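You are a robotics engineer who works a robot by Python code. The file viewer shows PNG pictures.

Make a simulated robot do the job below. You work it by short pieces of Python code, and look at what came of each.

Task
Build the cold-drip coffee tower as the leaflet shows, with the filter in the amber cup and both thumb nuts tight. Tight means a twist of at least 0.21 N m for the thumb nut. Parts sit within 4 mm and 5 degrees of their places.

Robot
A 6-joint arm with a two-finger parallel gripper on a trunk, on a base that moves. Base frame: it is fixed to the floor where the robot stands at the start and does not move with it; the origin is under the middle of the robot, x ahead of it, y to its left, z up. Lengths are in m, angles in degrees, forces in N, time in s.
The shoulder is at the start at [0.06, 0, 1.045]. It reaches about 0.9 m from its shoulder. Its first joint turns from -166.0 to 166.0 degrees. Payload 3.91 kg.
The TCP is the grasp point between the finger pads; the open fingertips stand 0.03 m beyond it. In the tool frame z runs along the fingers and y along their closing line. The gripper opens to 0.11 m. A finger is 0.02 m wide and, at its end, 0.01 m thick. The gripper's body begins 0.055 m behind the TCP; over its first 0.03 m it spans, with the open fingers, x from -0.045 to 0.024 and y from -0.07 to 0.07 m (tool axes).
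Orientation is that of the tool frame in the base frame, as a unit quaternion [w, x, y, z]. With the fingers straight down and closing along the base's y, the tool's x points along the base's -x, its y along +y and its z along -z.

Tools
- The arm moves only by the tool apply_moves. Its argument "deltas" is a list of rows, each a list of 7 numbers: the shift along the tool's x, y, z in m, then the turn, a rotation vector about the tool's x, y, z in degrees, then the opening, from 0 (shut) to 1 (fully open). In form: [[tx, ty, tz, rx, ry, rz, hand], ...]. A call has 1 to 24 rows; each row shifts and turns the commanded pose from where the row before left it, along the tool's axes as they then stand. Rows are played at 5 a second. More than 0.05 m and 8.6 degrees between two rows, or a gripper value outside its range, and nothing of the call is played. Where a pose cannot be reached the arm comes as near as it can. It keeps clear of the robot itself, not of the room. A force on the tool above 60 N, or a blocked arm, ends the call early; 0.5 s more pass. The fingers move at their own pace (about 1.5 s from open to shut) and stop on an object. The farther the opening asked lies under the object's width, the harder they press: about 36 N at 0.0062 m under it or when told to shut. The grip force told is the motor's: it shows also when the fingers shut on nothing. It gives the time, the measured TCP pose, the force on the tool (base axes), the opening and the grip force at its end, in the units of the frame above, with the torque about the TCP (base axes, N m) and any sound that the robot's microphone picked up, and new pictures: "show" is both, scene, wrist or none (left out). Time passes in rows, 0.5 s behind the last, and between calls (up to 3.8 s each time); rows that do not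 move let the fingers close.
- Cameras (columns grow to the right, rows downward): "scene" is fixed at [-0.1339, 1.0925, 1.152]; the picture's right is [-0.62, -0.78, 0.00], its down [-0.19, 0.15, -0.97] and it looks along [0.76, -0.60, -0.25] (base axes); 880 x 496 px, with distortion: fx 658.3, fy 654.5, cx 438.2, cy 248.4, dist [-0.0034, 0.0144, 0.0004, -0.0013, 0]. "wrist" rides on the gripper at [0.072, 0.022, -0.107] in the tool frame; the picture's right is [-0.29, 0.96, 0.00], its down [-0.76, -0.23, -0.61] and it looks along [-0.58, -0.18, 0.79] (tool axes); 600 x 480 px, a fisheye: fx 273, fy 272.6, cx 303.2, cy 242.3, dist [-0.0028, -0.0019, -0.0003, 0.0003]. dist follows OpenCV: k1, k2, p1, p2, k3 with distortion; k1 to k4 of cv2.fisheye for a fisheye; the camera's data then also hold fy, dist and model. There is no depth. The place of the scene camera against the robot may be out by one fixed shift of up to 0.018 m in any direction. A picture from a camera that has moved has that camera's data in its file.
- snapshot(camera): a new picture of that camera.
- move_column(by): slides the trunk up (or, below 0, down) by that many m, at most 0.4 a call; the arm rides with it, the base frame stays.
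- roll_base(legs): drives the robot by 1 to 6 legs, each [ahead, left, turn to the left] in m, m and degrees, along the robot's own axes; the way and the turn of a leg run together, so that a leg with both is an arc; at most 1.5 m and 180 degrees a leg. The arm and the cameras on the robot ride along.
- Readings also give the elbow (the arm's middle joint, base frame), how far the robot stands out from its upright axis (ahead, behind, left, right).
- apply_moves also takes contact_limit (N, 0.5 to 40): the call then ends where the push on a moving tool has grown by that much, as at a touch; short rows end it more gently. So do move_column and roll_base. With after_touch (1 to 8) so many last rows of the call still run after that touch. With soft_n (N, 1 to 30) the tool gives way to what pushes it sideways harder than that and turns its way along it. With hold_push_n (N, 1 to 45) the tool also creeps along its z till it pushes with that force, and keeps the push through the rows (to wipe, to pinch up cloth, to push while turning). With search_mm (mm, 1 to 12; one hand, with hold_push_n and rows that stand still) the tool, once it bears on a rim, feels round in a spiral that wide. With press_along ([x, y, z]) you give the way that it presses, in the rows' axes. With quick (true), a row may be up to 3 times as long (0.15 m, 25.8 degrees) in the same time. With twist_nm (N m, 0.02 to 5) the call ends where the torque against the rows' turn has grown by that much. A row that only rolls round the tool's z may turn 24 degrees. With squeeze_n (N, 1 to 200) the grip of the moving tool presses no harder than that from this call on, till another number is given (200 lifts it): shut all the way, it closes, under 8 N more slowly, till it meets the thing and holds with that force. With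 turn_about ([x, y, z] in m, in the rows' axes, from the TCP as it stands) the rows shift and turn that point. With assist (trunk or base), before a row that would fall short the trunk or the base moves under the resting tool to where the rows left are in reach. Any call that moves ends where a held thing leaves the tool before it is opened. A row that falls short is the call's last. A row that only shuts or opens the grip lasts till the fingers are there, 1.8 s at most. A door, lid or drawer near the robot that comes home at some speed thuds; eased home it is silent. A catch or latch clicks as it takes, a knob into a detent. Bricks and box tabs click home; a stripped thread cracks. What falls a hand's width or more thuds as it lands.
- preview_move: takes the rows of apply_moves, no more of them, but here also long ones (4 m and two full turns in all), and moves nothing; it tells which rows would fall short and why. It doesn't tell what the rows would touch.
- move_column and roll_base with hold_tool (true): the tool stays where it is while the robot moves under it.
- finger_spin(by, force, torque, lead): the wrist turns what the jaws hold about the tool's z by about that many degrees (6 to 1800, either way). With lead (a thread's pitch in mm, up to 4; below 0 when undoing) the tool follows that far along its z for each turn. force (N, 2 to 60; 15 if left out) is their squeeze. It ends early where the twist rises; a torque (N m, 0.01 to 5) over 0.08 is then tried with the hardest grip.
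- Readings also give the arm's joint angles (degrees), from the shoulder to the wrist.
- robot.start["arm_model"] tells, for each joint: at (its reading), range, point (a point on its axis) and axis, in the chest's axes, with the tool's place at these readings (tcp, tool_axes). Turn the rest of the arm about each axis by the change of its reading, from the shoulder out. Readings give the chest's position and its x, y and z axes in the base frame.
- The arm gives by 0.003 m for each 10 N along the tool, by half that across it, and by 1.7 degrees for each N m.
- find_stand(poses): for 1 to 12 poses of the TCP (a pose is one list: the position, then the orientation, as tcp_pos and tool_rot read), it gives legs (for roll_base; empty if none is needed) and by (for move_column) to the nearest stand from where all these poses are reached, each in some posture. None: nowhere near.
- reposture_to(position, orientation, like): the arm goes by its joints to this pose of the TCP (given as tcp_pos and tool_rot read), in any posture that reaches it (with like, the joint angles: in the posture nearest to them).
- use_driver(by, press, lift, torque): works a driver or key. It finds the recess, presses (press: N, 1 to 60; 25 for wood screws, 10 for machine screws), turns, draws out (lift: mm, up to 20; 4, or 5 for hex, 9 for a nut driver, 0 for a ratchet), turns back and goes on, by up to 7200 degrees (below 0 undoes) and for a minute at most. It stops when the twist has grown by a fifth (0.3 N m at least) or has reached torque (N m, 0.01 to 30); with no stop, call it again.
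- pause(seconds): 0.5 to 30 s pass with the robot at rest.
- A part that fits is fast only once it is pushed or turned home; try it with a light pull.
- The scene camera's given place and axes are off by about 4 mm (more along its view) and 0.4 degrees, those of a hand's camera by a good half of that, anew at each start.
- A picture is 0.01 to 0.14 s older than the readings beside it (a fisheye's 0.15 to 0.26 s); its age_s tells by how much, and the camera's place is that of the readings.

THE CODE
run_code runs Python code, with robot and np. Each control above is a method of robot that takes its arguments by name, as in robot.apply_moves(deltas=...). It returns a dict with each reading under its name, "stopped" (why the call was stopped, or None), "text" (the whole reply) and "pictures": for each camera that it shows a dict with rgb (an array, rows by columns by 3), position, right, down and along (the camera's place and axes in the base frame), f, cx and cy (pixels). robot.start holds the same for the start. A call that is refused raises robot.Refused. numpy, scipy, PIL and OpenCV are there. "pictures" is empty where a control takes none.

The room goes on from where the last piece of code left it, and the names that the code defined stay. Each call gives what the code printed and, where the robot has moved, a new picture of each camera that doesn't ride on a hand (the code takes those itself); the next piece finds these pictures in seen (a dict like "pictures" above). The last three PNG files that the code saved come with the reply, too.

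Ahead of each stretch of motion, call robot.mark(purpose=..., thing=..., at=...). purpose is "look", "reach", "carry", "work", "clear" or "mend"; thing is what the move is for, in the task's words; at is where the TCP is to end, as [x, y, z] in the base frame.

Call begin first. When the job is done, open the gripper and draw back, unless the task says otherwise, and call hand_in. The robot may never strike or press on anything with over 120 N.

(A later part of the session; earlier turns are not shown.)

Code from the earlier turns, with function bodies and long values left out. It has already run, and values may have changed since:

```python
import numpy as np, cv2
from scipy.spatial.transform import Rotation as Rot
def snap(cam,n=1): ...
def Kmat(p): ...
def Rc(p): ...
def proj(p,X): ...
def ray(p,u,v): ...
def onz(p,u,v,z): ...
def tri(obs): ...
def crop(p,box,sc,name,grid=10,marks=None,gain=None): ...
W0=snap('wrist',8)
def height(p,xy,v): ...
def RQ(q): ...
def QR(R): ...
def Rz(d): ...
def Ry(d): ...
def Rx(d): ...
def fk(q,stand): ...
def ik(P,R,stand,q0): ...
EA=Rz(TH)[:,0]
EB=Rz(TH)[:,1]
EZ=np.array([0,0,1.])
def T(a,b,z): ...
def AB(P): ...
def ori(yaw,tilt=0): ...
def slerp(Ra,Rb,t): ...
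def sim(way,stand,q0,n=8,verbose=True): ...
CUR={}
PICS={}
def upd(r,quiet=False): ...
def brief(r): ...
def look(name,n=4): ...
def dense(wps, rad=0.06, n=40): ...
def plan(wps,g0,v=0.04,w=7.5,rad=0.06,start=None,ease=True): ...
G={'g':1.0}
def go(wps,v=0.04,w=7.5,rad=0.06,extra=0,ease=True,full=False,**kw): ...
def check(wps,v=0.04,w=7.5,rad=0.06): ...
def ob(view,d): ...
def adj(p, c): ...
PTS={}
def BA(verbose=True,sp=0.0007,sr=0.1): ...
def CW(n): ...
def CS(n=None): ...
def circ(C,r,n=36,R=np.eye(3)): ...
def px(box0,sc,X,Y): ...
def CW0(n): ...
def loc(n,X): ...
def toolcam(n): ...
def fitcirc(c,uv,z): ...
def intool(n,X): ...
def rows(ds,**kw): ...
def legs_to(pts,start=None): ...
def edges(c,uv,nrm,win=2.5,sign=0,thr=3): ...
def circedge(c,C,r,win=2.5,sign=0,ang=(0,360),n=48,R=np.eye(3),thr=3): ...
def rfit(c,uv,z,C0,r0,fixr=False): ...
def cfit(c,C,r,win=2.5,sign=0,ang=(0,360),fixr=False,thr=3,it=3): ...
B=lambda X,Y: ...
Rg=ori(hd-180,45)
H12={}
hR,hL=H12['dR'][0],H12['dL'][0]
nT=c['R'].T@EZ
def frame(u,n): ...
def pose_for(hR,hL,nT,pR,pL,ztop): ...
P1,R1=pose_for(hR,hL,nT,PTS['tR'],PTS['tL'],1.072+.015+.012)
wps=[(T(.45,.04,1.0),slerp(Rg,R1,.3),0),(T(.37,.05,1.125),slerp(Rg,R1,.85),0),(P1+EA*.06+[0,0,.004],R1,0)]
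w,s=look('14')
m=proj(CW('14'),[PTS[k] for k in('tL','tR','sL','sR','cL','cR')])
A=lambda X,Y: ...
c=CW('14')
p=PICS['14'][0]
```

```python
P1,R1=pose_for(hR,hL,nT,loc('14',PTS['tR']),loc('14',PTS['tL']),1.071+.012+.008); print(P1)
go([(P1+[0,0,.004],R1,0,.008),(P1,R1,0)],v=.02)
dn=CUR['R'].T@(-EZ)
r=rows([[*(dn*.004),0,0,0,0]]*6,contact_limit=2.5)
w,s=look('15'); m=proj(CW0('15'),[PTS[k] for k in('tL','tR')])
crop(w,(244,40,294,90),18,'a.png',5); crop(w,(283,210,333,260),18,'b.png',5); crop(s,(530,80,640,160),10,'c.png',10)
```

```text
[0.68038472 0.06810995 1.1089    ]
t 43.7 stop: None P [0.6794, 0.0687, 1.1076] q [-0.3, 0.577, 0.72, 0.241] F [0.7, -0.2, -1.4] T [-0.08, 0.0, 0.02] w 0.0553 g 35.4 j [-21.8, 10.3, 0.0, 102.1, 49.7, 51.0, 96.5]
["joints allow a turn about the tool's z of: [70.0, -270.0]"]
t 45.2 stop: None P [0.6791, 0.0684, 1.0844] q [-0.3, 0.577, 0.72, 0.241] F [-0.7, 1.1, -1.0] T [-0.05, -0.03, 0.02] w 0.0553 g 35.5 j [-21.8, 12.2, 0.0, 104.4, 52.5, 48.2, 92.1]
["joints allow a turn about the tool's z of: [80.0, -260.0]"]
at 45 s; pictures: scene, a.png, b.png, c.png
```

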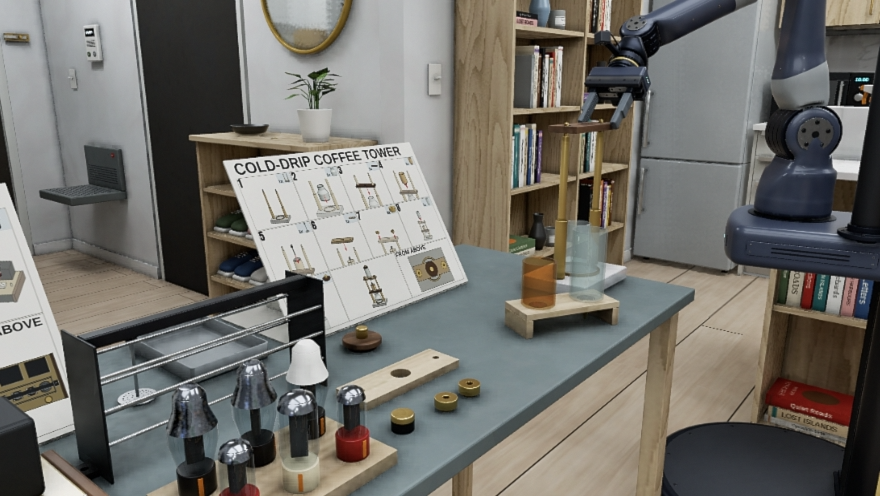

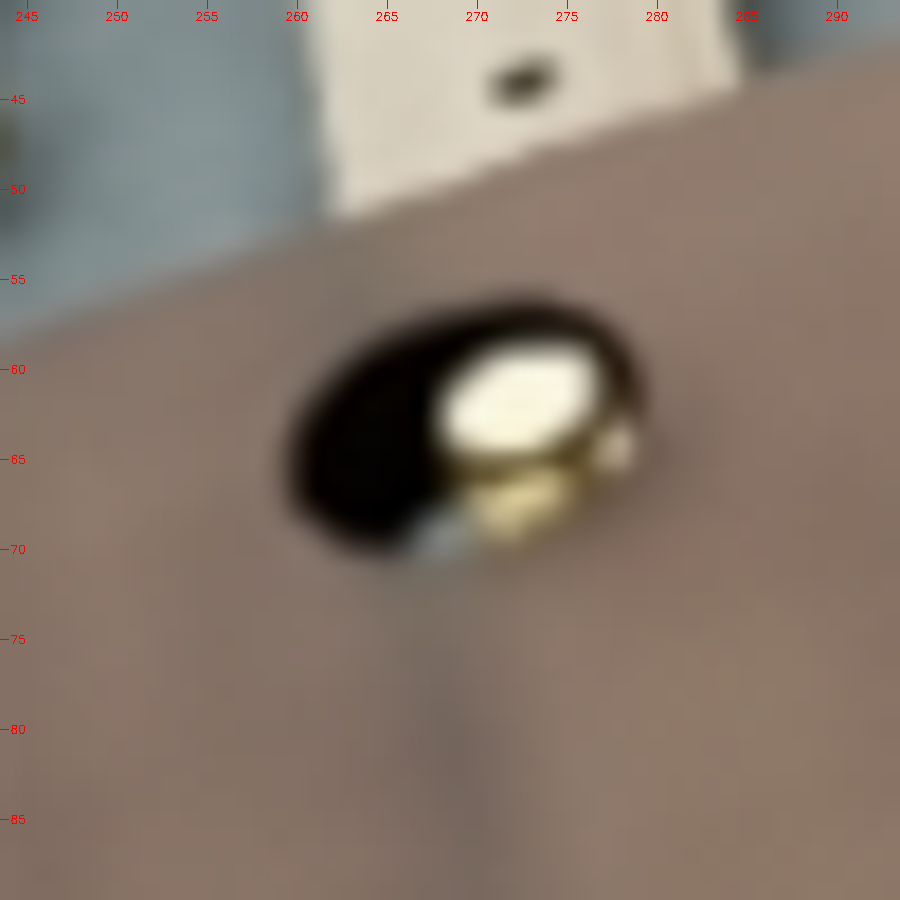

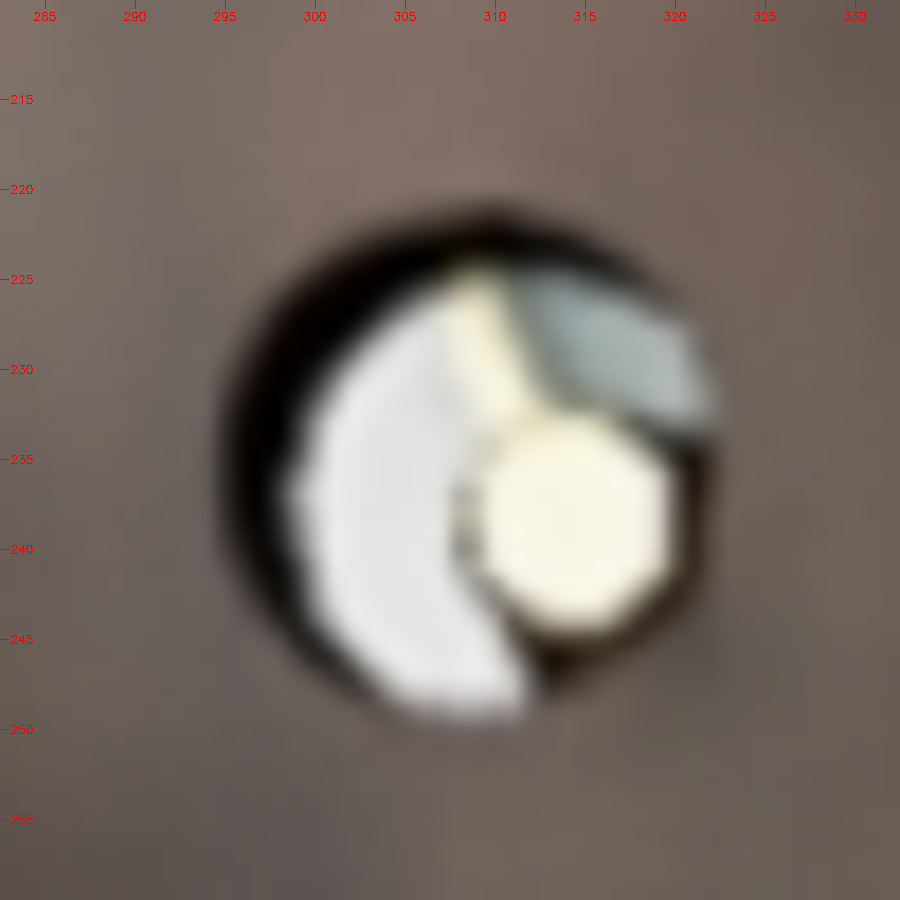

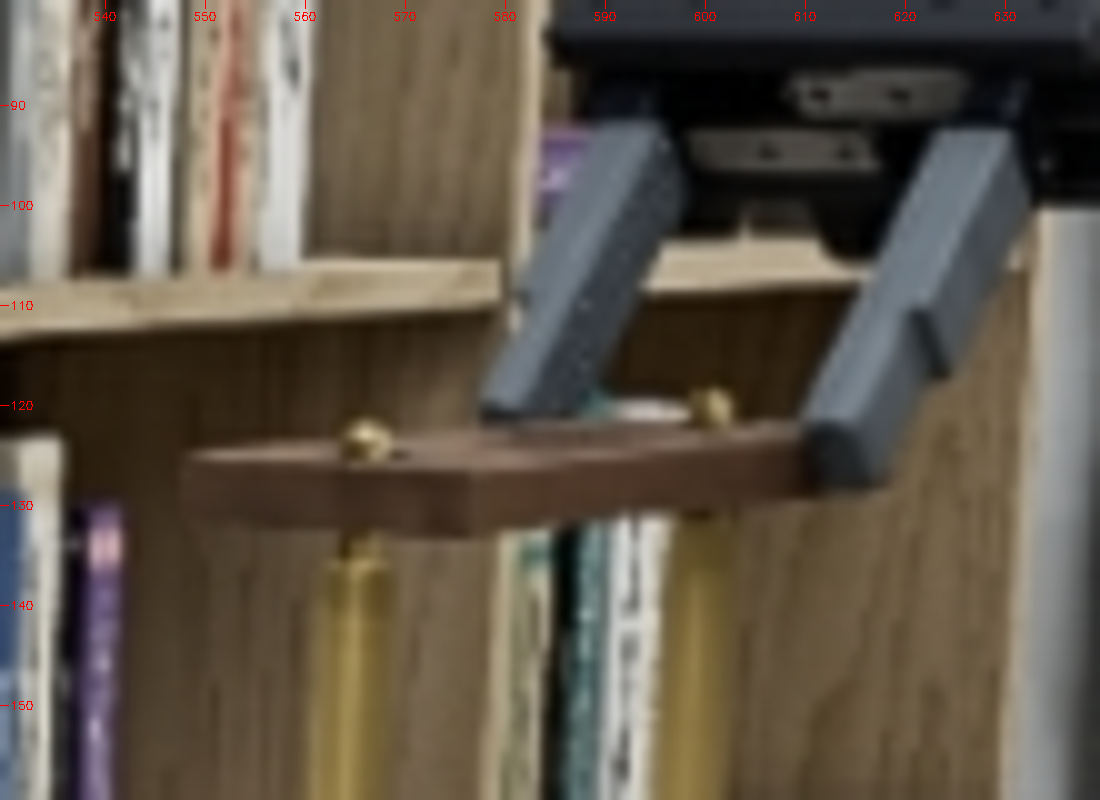

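```python
p=CW0('15'); HR=p['P']+p['R']@hR; HL=p['P']+p['R']@hL; print(HR,HL)
for dz in(.003,.004,.005,.006):
    a=onz(p,314.3,238.6,HR[2]+dz); b=onz(p,272.4,61.7,HL[2]+dz)
    print(dz,np.linalg.norm(a-b).round(4),((AB(a)-AB(HR))*1e3).round(1),((AB(b)-AB(HL))*1e3).round(1))
c=CW('5'); print('shoulder r',cfit(c,PTS['sR'],.0062,ang=(180,400))[:3],'tip r',cfit(c,PTS['tR'],.003)[:3])
c=CW('2'); print('shoulder r',cfit(c,PTS['sL'],.0062,ang=(140,330))[:3],'tip r',cfit(c,PTS['tR'],.003)[:3])
```

```text
[0.67782077 0.06984439 1.06650562] [0.64771024 0.20168348 1.06706589]
0.003 0.1358 [ 3.6 -3.1  3. ] [ 3.9 -2.6  3. ]
0.004 0.1348 [ 3.7 -3.2  4. ] [ 4.1 -3.6  4. ]
0.005 0.1339 [ 3.8 -3.4  5. ] [ 4.2 -4.7  5. ]
0.006 0.1329 [ 4.  -3.6  6. ] [ 4.4 -5.8  6. ]
shoulder r (array([0.68369968, 0.06873567, 1.04840353]), np.float64(0.0056666075857724285), np.float64(0.1108528047181136)) tip r (array([0.68245011, 0.06892967, 1.0721858 ]), np.float64(0.003767954761398245), np.float64(0.08535248749579191))
shoulder r (array([0.65329494, 0.20027644, 1.04911811]), np.float64(0.006555447859543675), np.float64(0.09055746489045666)) tip r (array([0.68277221, 0.06897738, 1.0721858 ]), np.float64(0.003635530077849109), np.float64(0.08272059622641513))
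at 45 s; pictures: none, as the robot has not moved
```

```python
def shift(d,n=2,g=None,rz=0,piv=None,**kw):
    R=CUR['R']; d=np.array(d,float); g=G['g'] if g is None else g; rv=R.T@EZ*rz
    if piv is not None: d=d+Rz(rz)@(CUR['P']-piv)-(CUR['P']-piv)
    return rows([[*(R.T@d/n),*(rv/n),g]]*n,**kw)
def blob(w,uv,r=7,lo=170):
    im=w['rgb'].astype(float); u,v=np.round(uv).astype(int); sub=im[v-r:v+r+1,u-r:u+r+1]; return sub
shift(EA*.0038-EB*.0032-EZ*.002,n=3,contact_limit=2.5)
w,s=look('16'); p=CW0('16'); HR=p['P']+p['R']@hR; HL=p['P']+p['R']@hL
m=np.vstack([proj(p,circ(H+[0,0,.0062],.0035,12)) for H in(HR,HL)])
crop(w,(244,40,294,90),18,'a.png',5,marks=m); crop(w,(283,210,333,260),18,'b.png',5,marks=m)
```

```text
t 46.2 stop: None P [0.684, 0.0678, 1.0837] q [-0.3, 0.577, 0.72, 0.241] F [0.2, -1.0, 0.0] T [-0.07, 0.0, 0.0] w 0.0553 g 35.6 j [-21.0, 12.7, 0.0, 104.2, 52.7, 48.7, 91.3]
["joints allow a turn about the tool's z of: [80.0, -260.0]"]
at 46 s; pictures: scene, a.png, b.png
```

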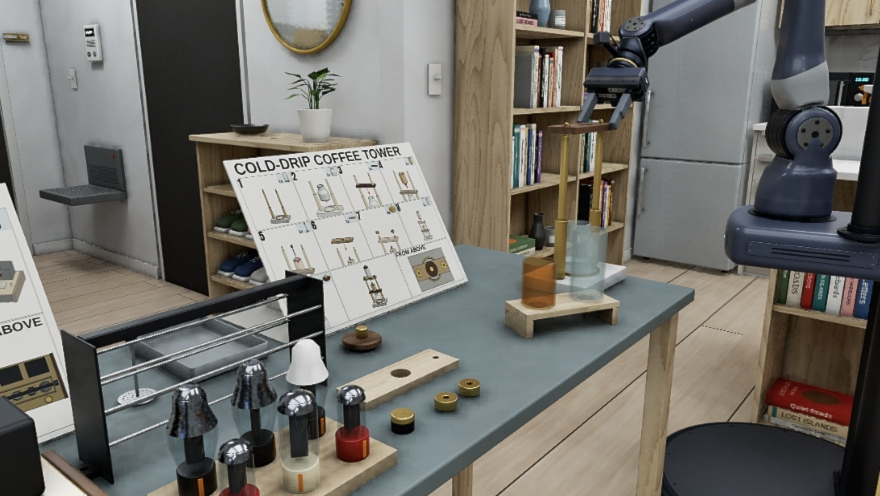

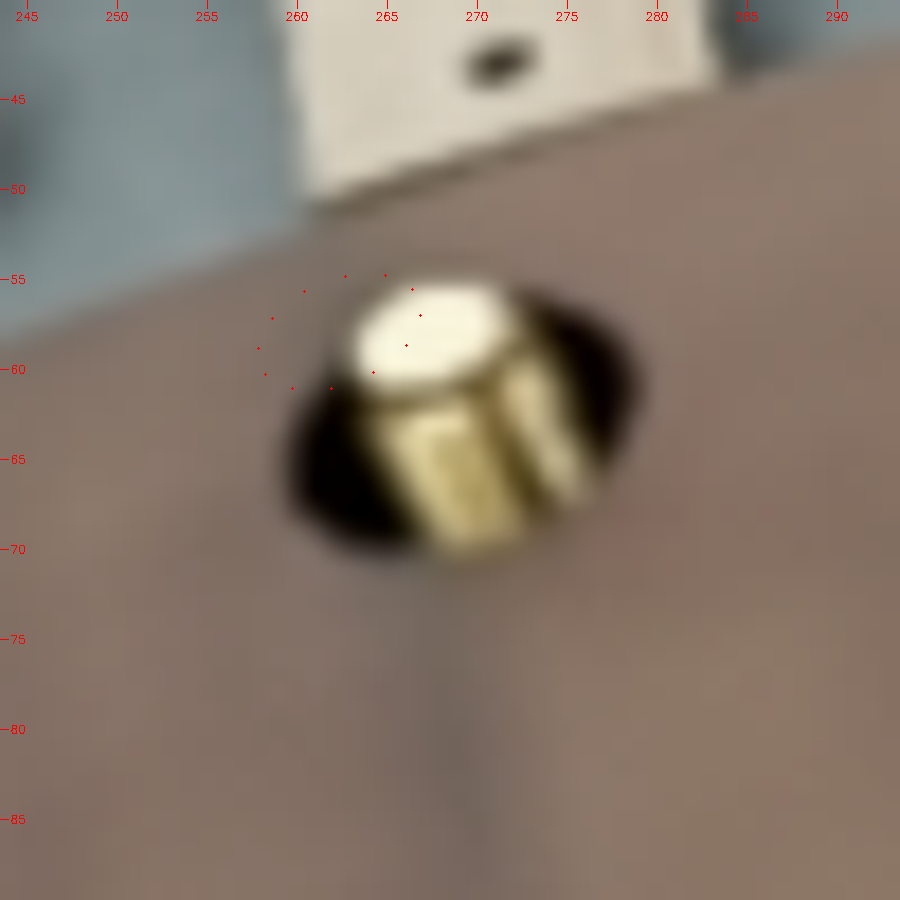

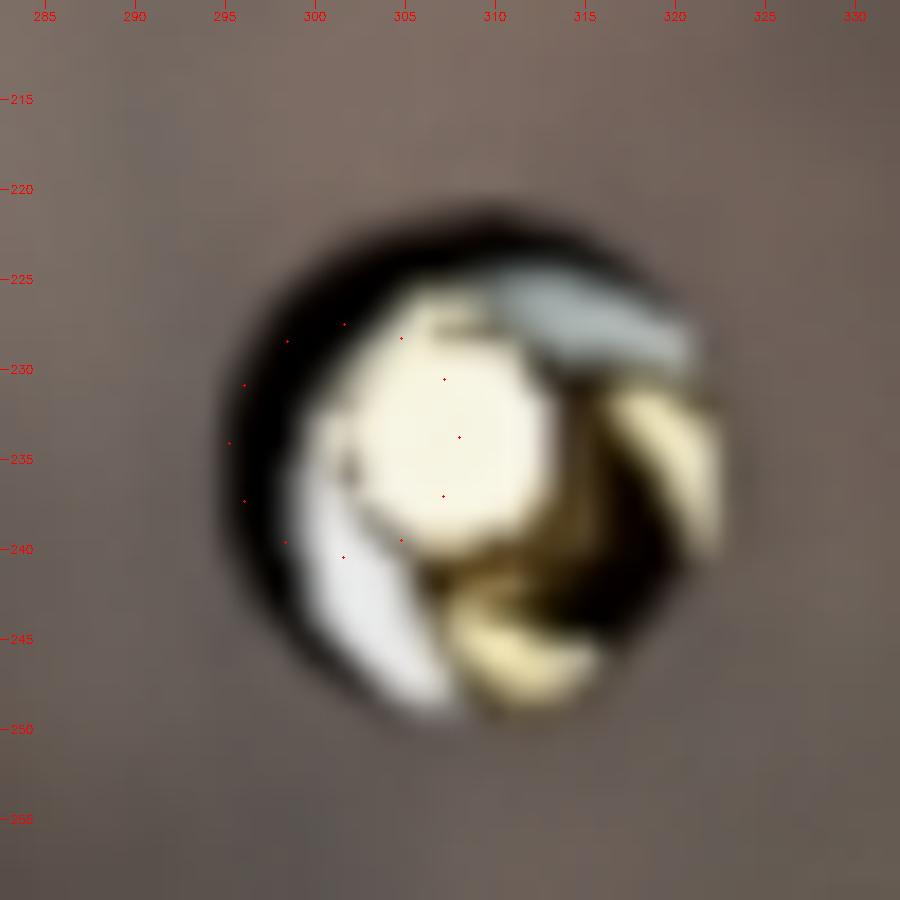

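```python
for n,(w,s) in PICS.items(): print(n,(w['R'].T@(w['position']-w['P'])*1e3).round(1),np.degrees(Rot.from_matrix((Rc(w)@w['R'])@(Rc(W0)@W0['R']).T).as_rotvec()).round(2))
CT=np.median([w['R'].T@(w['position']-w['P']) for w,s in PICS.values()],0)
CR=Rot.from_matrix([Rc(w)@w['R'] for w,s in PICS.values()]).mean().as_matrix(); print(CT)
def repose(w):
    R=Rot.from_matrix(Rc(w).T@CR).as_matrix(); return w['position']-R@CT,R
for n,(w,s) in PICS.items():
    w['P0'],w['R0']=w['P'],w['R']; w['P'],w['R']=repose(w); s['P'],s['R']=w['P'],w['R']
def look(name,n=4):
    w=snap('wrist',n); s=snap('scene',n); P,R=repose(w)
    for p in (w,s): p['P']=P; p['R']=R; p['w']=CUR['r']['gripper_width']
    CUR['P'],CUR['R']=P.copy(),R.copy()
    PICS[name]=(w,s); return w,s
c=CW0('12')
for k,r in(('dR',.0075),('dC',.0133),('dL',.0075)):
    C,rr,e=rfit(c,H12[k][1],.771,PTS[k],r); H12[k]=(c['R'].T@(C-c['P']),H12[k][1])
hR,hL=H12['dR'][0],H12['dL'][0]; nT=c['R'].T@EZ; print(hR,hL)
def tipoff(n,uR,uL):
    p=CW0(n); HR=p['P']+p['R']@hR; HL=p['P']+p['R']@hL; print(p['P'].round(4),HR.round(4),HL.round(4))
    best=min(np.arange(-.02,.04,.0002),key=lambda dz:abs(np.linalg.norm(onz(p,*uR,HR[2]+dz)-onz(p,*uL,HR[2]+dz))-np.linalg.norm(hR-hL)))
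    a=onz(p,*uR,HR[2]+best); b=onz(p,*uL,HR[2]+best); print(((AB(a)-AB(HR))*1e3).round(1),((AB(b)-AB(HL))*1e3).round(1))
tipoff('15',(314.3,238.6),(272.4,61.7)); tipoff('16',(307.5,234),(267.5,58.2))
```

```text
0 [  71.7   22.5 -107.4] [-0.  0. -0.]
1 [  71.7   22.8 -107.5] [-0.04 -0.14 -0.01]
2 [  72.8   22.1 -107.1] [ 0.02 -0.07  0.2 ]
3 [  73.3   22.1 -106.4] [ 0.11 -0.08  0.06]
4 [  71.8   21.8 -107.8] [ 0.06 -0.04 -0.05]
5 [  70.7   22.4 -107.2] [ 0.1  -0.08  0.1 ]
6 [  71.7   21.2 -107.8] [ 0.13 -0.02  0.02]
7 [  72.    20.5 -107.5] [-0.02 -0.1   0.11]
8 [  74.5   20.6 -107.2] [ 0.12 -0.11  0.09]
9 [  72.5   20.5 -106.4] [ 0.07 -0.23  0.25]
10 [  71.5   23.8 -107. ] [ 0.03 -0.01  0.05]
11 [  72.4   22.5 -106.5] [ 0.02 -0.02  0.1 ]
12 [  71.6   21.8 -107.7] [ 0.08 -0.02  0.25]
13 [  70.3   20.9 -106.4] [ 0.11 -0.21  0.16]
14 [  70.9   21.2 -105.8] [-0.22  0.01  0.27]
15 [  71.9   21.6 -108. ] [ 0.05 -0.14  0.08]
16 [  70.8   23.7 -107.1] [ 0.12 -0.13  0.05]
[ 0.07172607  0.02184134 -0.10715447]
[-0.01132371 -0.00056947  0.01450477] [ 0.08422992 -0.00087617  0.11020418]
[0.6791 0.0678 1.0851] [0.6781 0.07   1.0668] [0.6485 0.2019 1.0673]
[ 3.4 -3.3  3.8] [ 3.2 -3.3  3.3]
[0.686  0.0674 1.083 ] [0.685  0.0696 1.0647] [0.6553 0.2015 1.065 ]
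[ 0.7 -0.4  6.2] [ 0.7 -0.3  5.9]
at 46 s; pictures: none, as the robot has not moved
```

```python
R=CUR['R']; dn=R.T@(-EZ); d=R.T@(EA*.0006-EB*.0003)
r=rows([[*(d+dn*.001),0,0,0,0]]+[[*(dn*.002),0,0,0,0]]*4+[[*(dn*.005),0,0,0,0]]*8,contact_limit=3)
w,s=look('17'); crop(w,(170,0,450,300),4,'a.png',10,marks=np.vstack([v[1] for v in H12.values()])); crop(s,(530,80,640,190),9,'c.png',10)
```

```text
t 47.8 stop: stopped in row 5: the force on the tool changed by as much as was asked; the commanded pose now lies on the row's line, as far along as the tool got P [0.6861, 0.0652, 1.0785] q [-0.3, 0.577, 0.72, 0.241] F [0.6, 0.5, -0.8] T [-0.05, 0.04, 0.0] w 0.0553 g 35.5 j [-20.7, 13.1, 0.0, 104.6, 53.3, 48.4, 90.2]
["joints allow a turn about the tool's z of: [80.0, -260.0]", "stopped in row 5: the force on the tool changed by as much as was asked; the commanded pose now lies on the row's line, as far along as the tool got"]
at 48 s; pictures: scene, a.png, c.png
```

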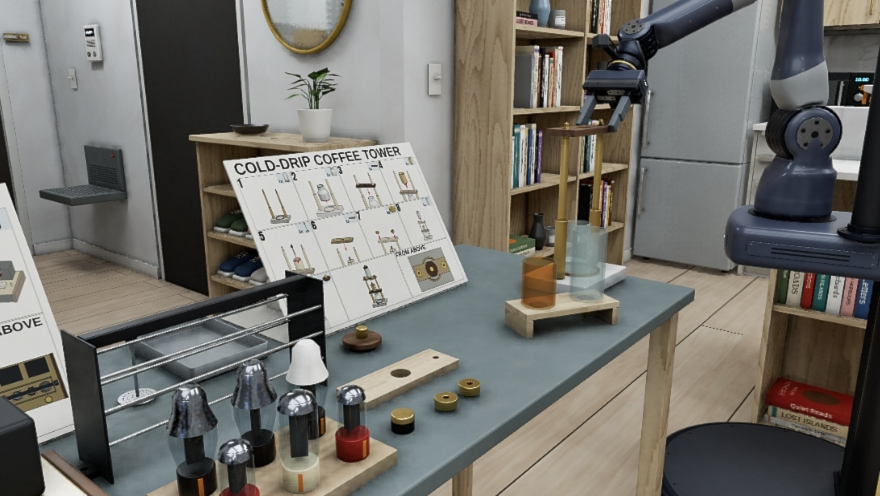

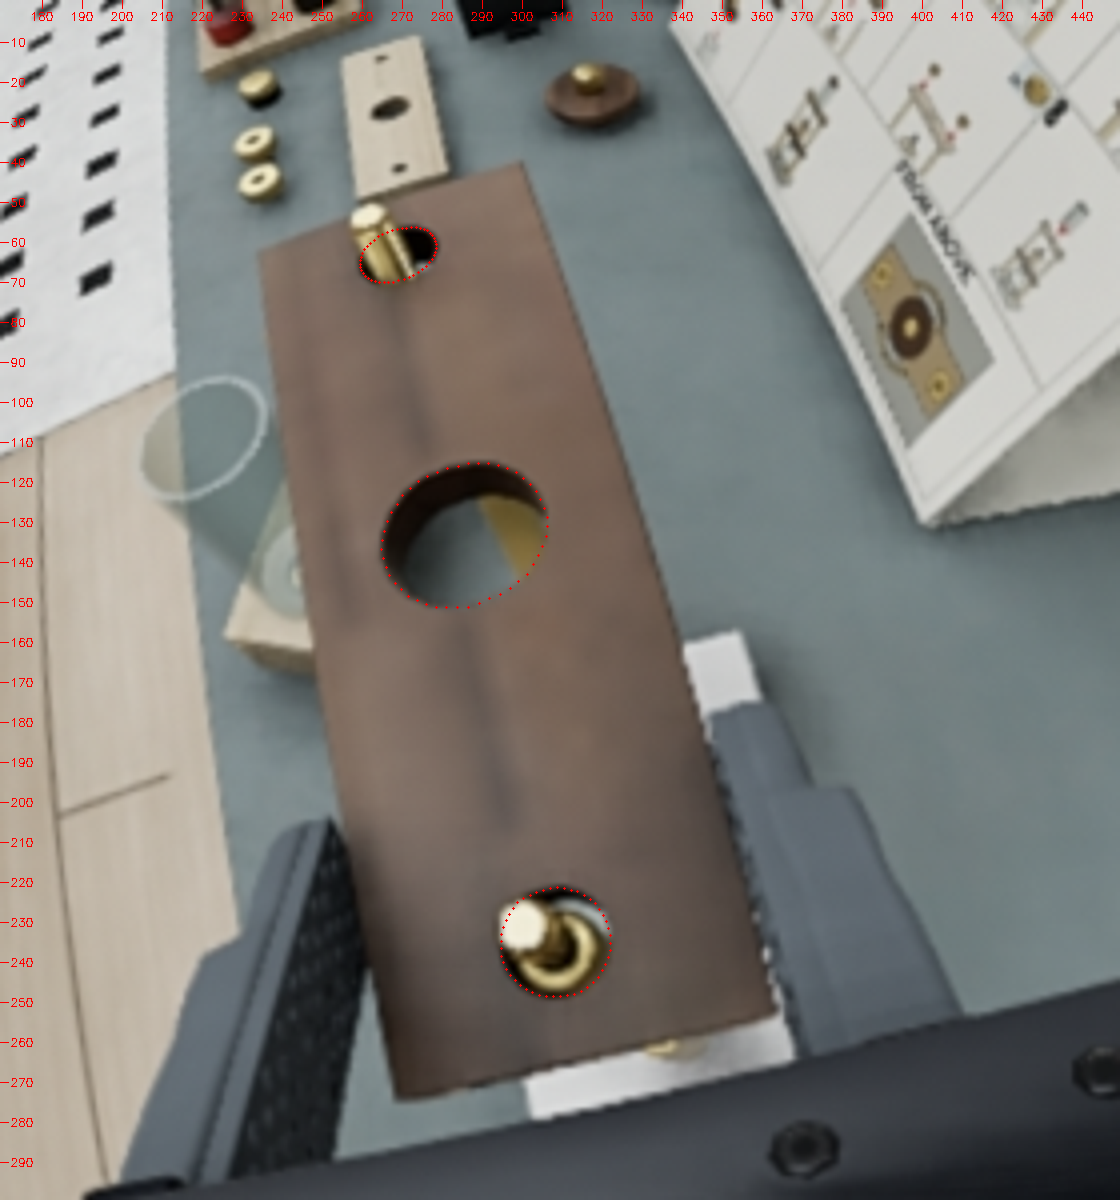

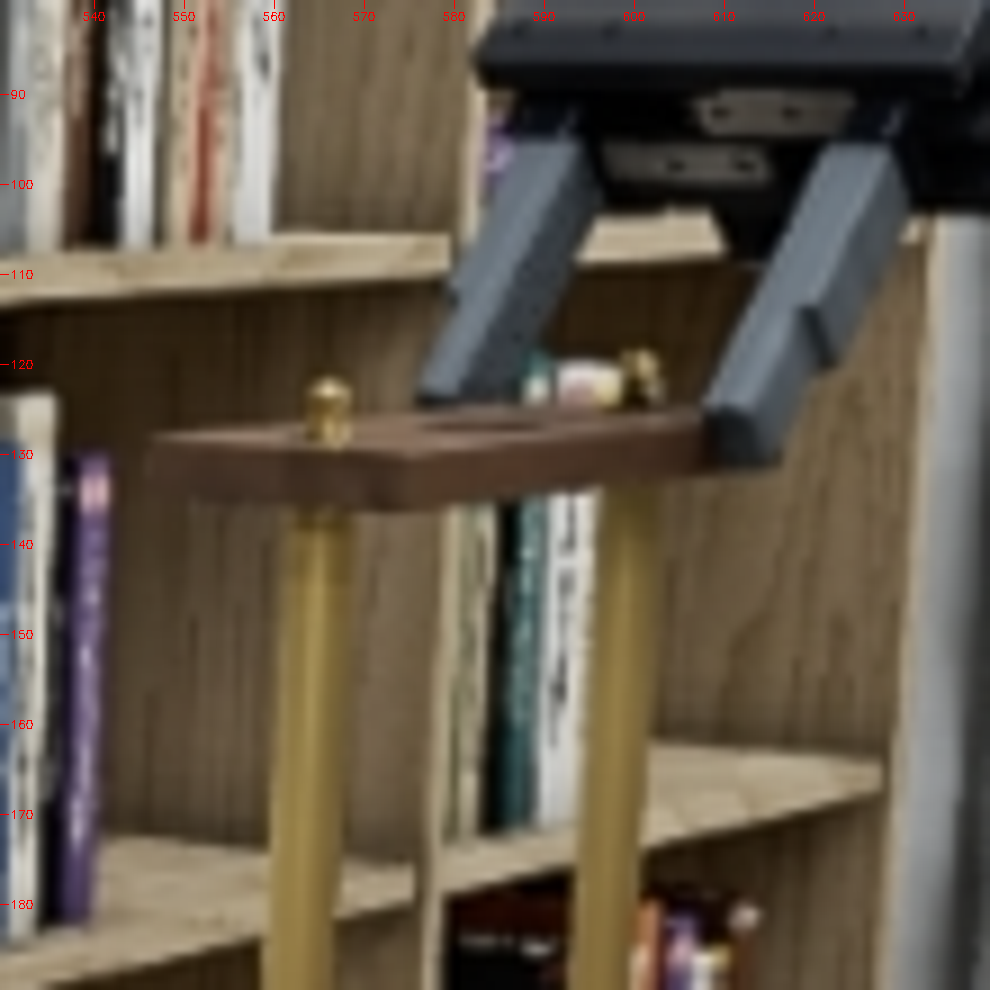

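```python
crop(w,(244,40,294,90),18,'a.png',5); crop(w,(283,210,333,260),18,'b.png',5)
def bright(w,uv,r=8,thr=215):
    im=cv2.resize(w['rgb'].min(2).astype(np.float32)*0+w['rgb'][...,2].astype(np.float32),None,fx=4,fy=4,interpolation=cv2.INTER_CUBIC)
    u,v=(np.array(uv)+.5)*4-.5; yy,xx=np.mgrid[:im.shape[0],:im.shape[1]]; m=((xx-u)**2+(yy-v)**2<(4*r)**2)&(im>thr)
    n,l=cv2.connectedComponents(m.astype(np.uint8)); m=l==l[int(v),int(u)]
    return ((xx[m].mean()+.5)/4-.5,(yy[m].mean()+.5)/4-.5)
uR=bright(w,(300.5,231),thr=170); uL=bright(w,(261.3,53.3),r=6,thr=170); print(uR,uL); tipoff('17',uR,uL)
```

```text
(np.float64(300.03932005494505), np.float64(231.00841346153845)) (np.float64(261.1905172413793), np.float64(53.46465517241379))
[0.6874 0.0659 1.0788] [0.6864 0.068  1.0606] [0.6569 0.2    1.0608]
[-1.9  1.  11.8] [-2.1  1.  11.6]
at 48 s; pictures: a.png, b.png
```

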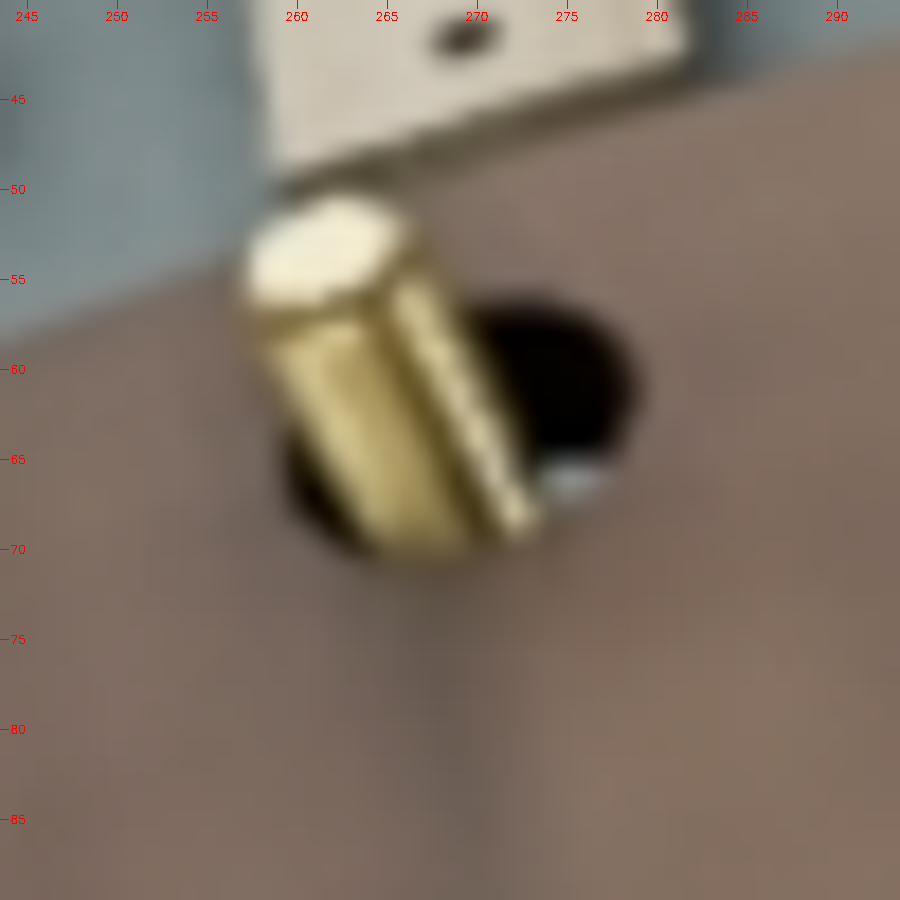

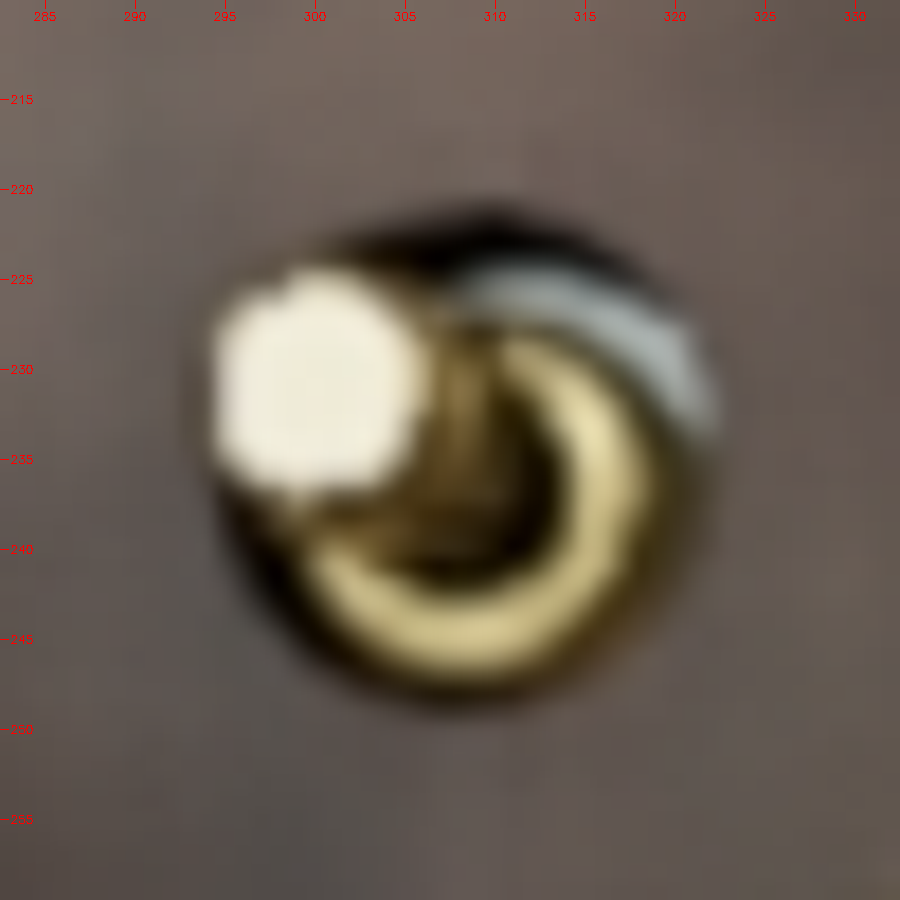

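```python
R=CUR['R']; dn=R.T@(-EZ); d=R.T@(-EA*.0016+EB*.0009)
r=rows([[*(d/2),0,0,0,0]]*2+[[0,0,0,0,0,0,0]]*3)
w,s=look('18'); uR=bright(w,(303,232),thr=170); uL=bright(w,(263,53.3),r=6,thr=170); print(uR,uL); tipoff('18',uR,uL)
crop(w,(283,210,333,260),18,'b.png',5)
```

```text
t 48.8 stop: None P [0.6833, 0.0677, 1.0777] q [-0.3, 0.577, 0.72, 0.241] F [-0.1, -0.4, -1.5] T [-0.05, -0.03, -0.02] w 0.0553 g 34.5 j [-21.2, 13.2, 0.0, 104.9, 53.5, 47.9, 90.2]
['mean force: [-0.29, -0.06, -0.31]', "joints allow a turn about the tool's z of: [80.0, -260.0]"]
(np.float64(304.8423076923077), np.float64(233.13125)) (np.float64(264.2929025423729), np.float64(52.43008474576271))
[0.6842 0.0685 1.0769] [0.6832 0.0706 1.0586] [0.6536 0.2026 1.059 ]
[ 0.6 -1.  13.6] [ 0.5 -1.  13.2]
at 49 s; pictures: scene, b.png
```

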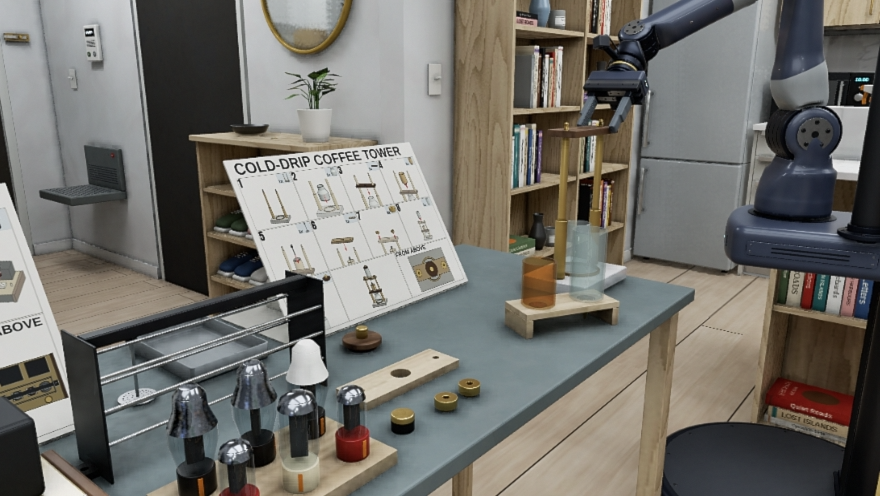

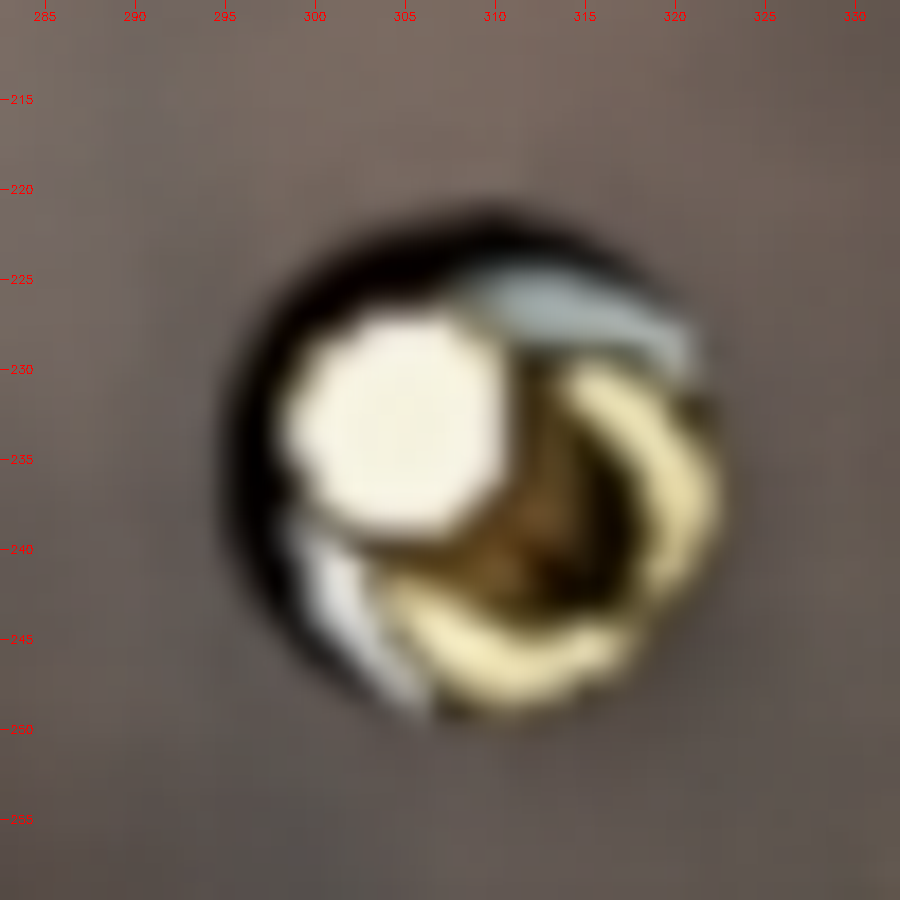

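```python
R=CUR['R']; dn=R.T@(-EZ)
r=rows([[*(dn*.002),0,0,0,0]]*2+[[*(dn*.005),0,0,0,0]]*12,contact_limit=3.5)
w,s=look('19'); crop(w,(170,0,450,300),4,'a.png',10,marks=np.vstack([v[1] for v in H12.values()])); crop(s,(530,80,660,230),7,'c.png',10)
```

```text
t 52.0 stop: None P [0.6835, 0.0679, 1.014] q [-0.3, 0.578, 0.72, 0.241] F [-0.4, 0.0, -1.3] T [-0.03, -0.01, 0.03] w 0.0553 g 35.8 j [-21.1, 20.1, 0.0, 109.6, 63.6, 41.8, 75.9]
["joints allow a turn about the tool's z of: [90.0, -250.0]"]
at 52 s; pictures: scene, a.png, c.png
```

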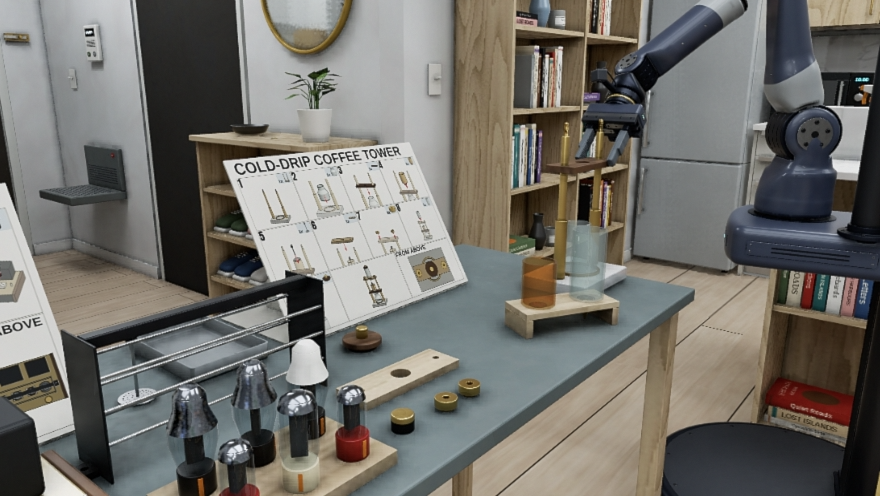

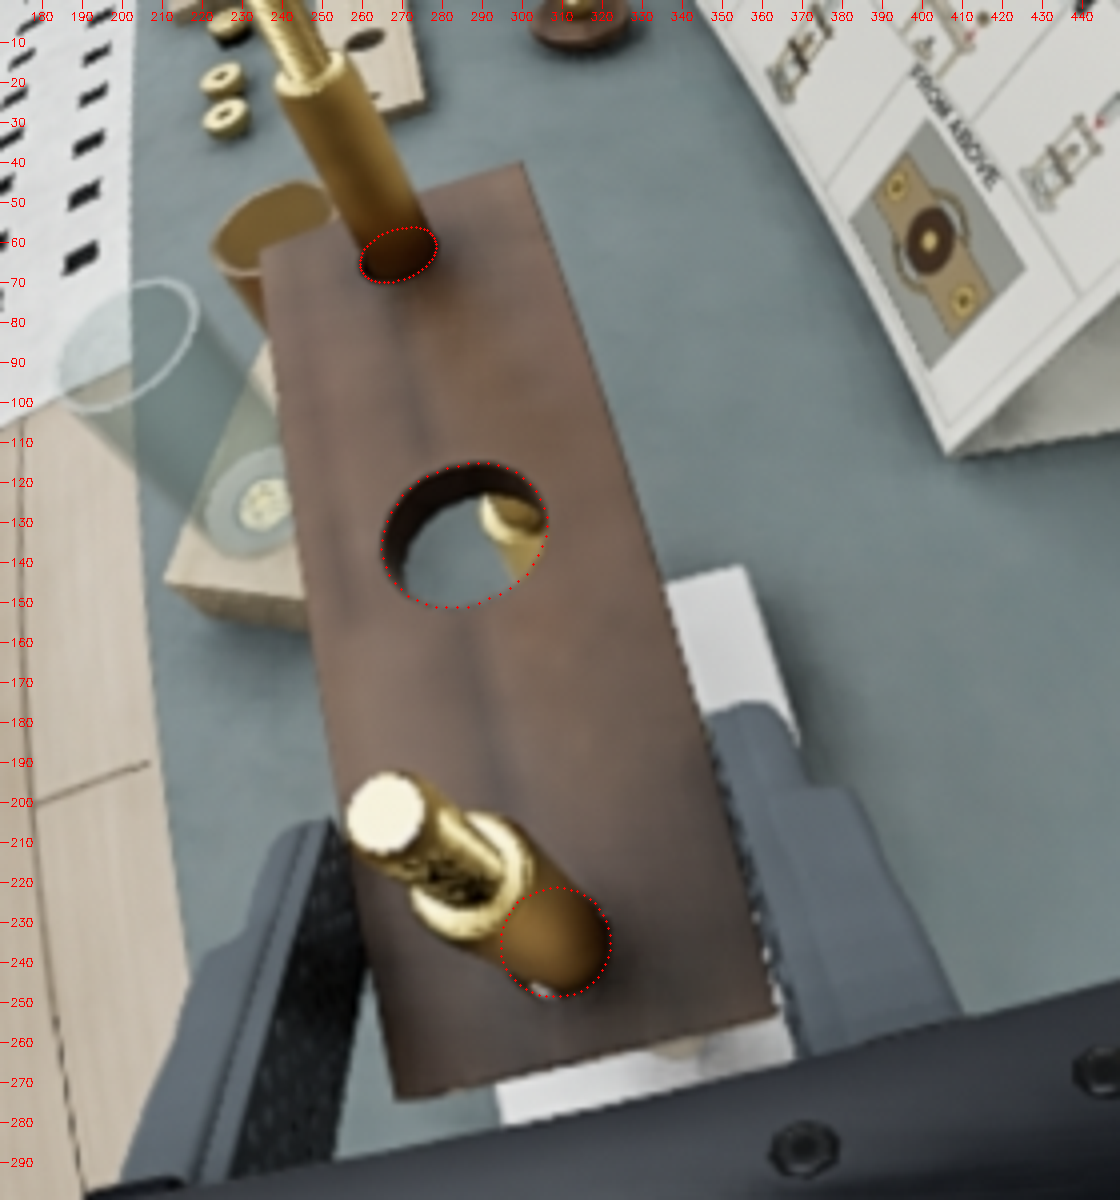

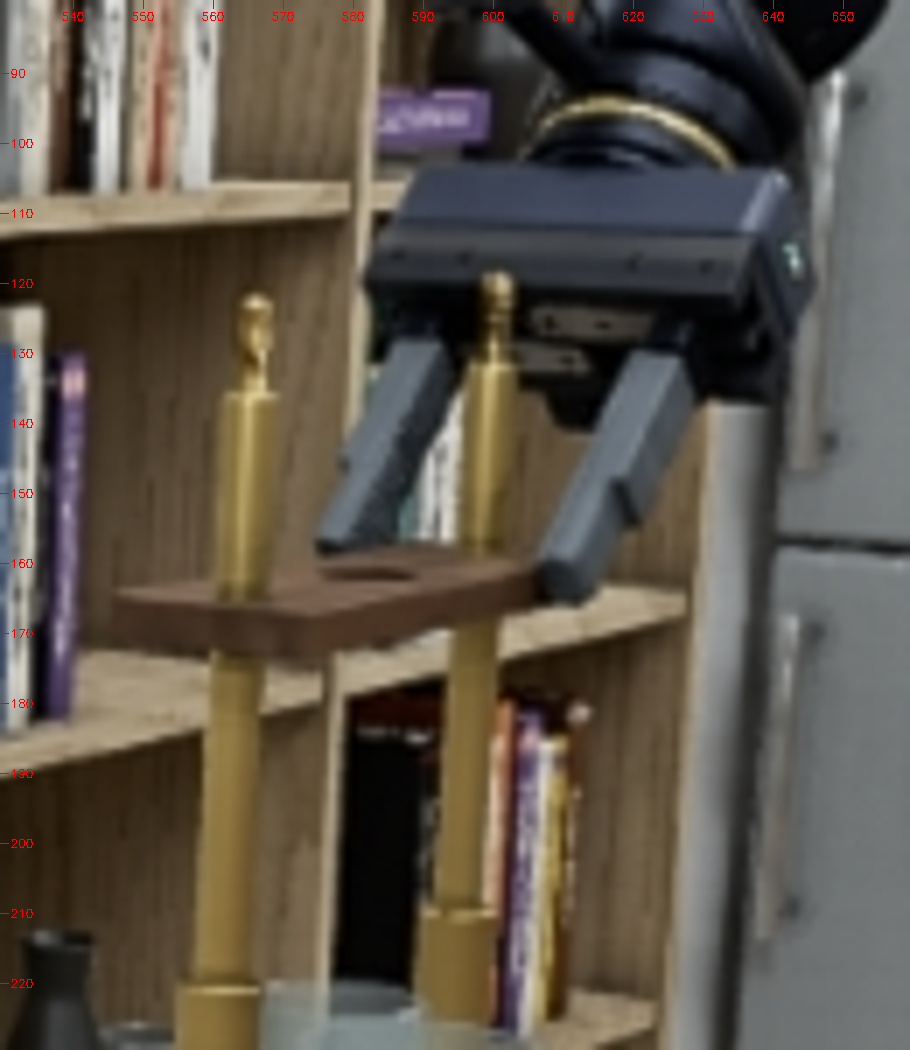

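```python
R=CUR['R']; dn=R.T@(-EZ)
r=rows([[*(dn*.005),0,0,0,0]]*16+[[*(dn*.002),0,0,0,0]]*7,contact_limit=3.5)
w,s=look('20'); crop(w,(100,0,450,300),3,'a.png',20,marks=np.vstack([v[1] for v in H12.values()])); crop(s,(530,110,660,260),7,'c.png',10)
```

```text
t 54.4 stop: stopped in row 9: the force on the tool changed by as much as was asked; the commanded pose now lies on the row's line, as far along as the tool got P [0.6836, 0.0671, 0.9781] q [-0.298, 0.578, 0.721, 0.239] F [-2.4, -1.7, -1.7] T [-0.09, 0.03, 0.01] w 0.0553 g 35.5 j [-21.0, 25.3, 0.0, 111.3, 70.9, 39.3, 66.3]
["joints allow a turn about the tool's z of: [100.0, -240.0]", "stopped in row 9: the force on the tool changed by as much as was asked; the commanded pose now lies on the row's line, as far along as the tool got"]
at 54 s; pictures: scene, a.png, c.png
```

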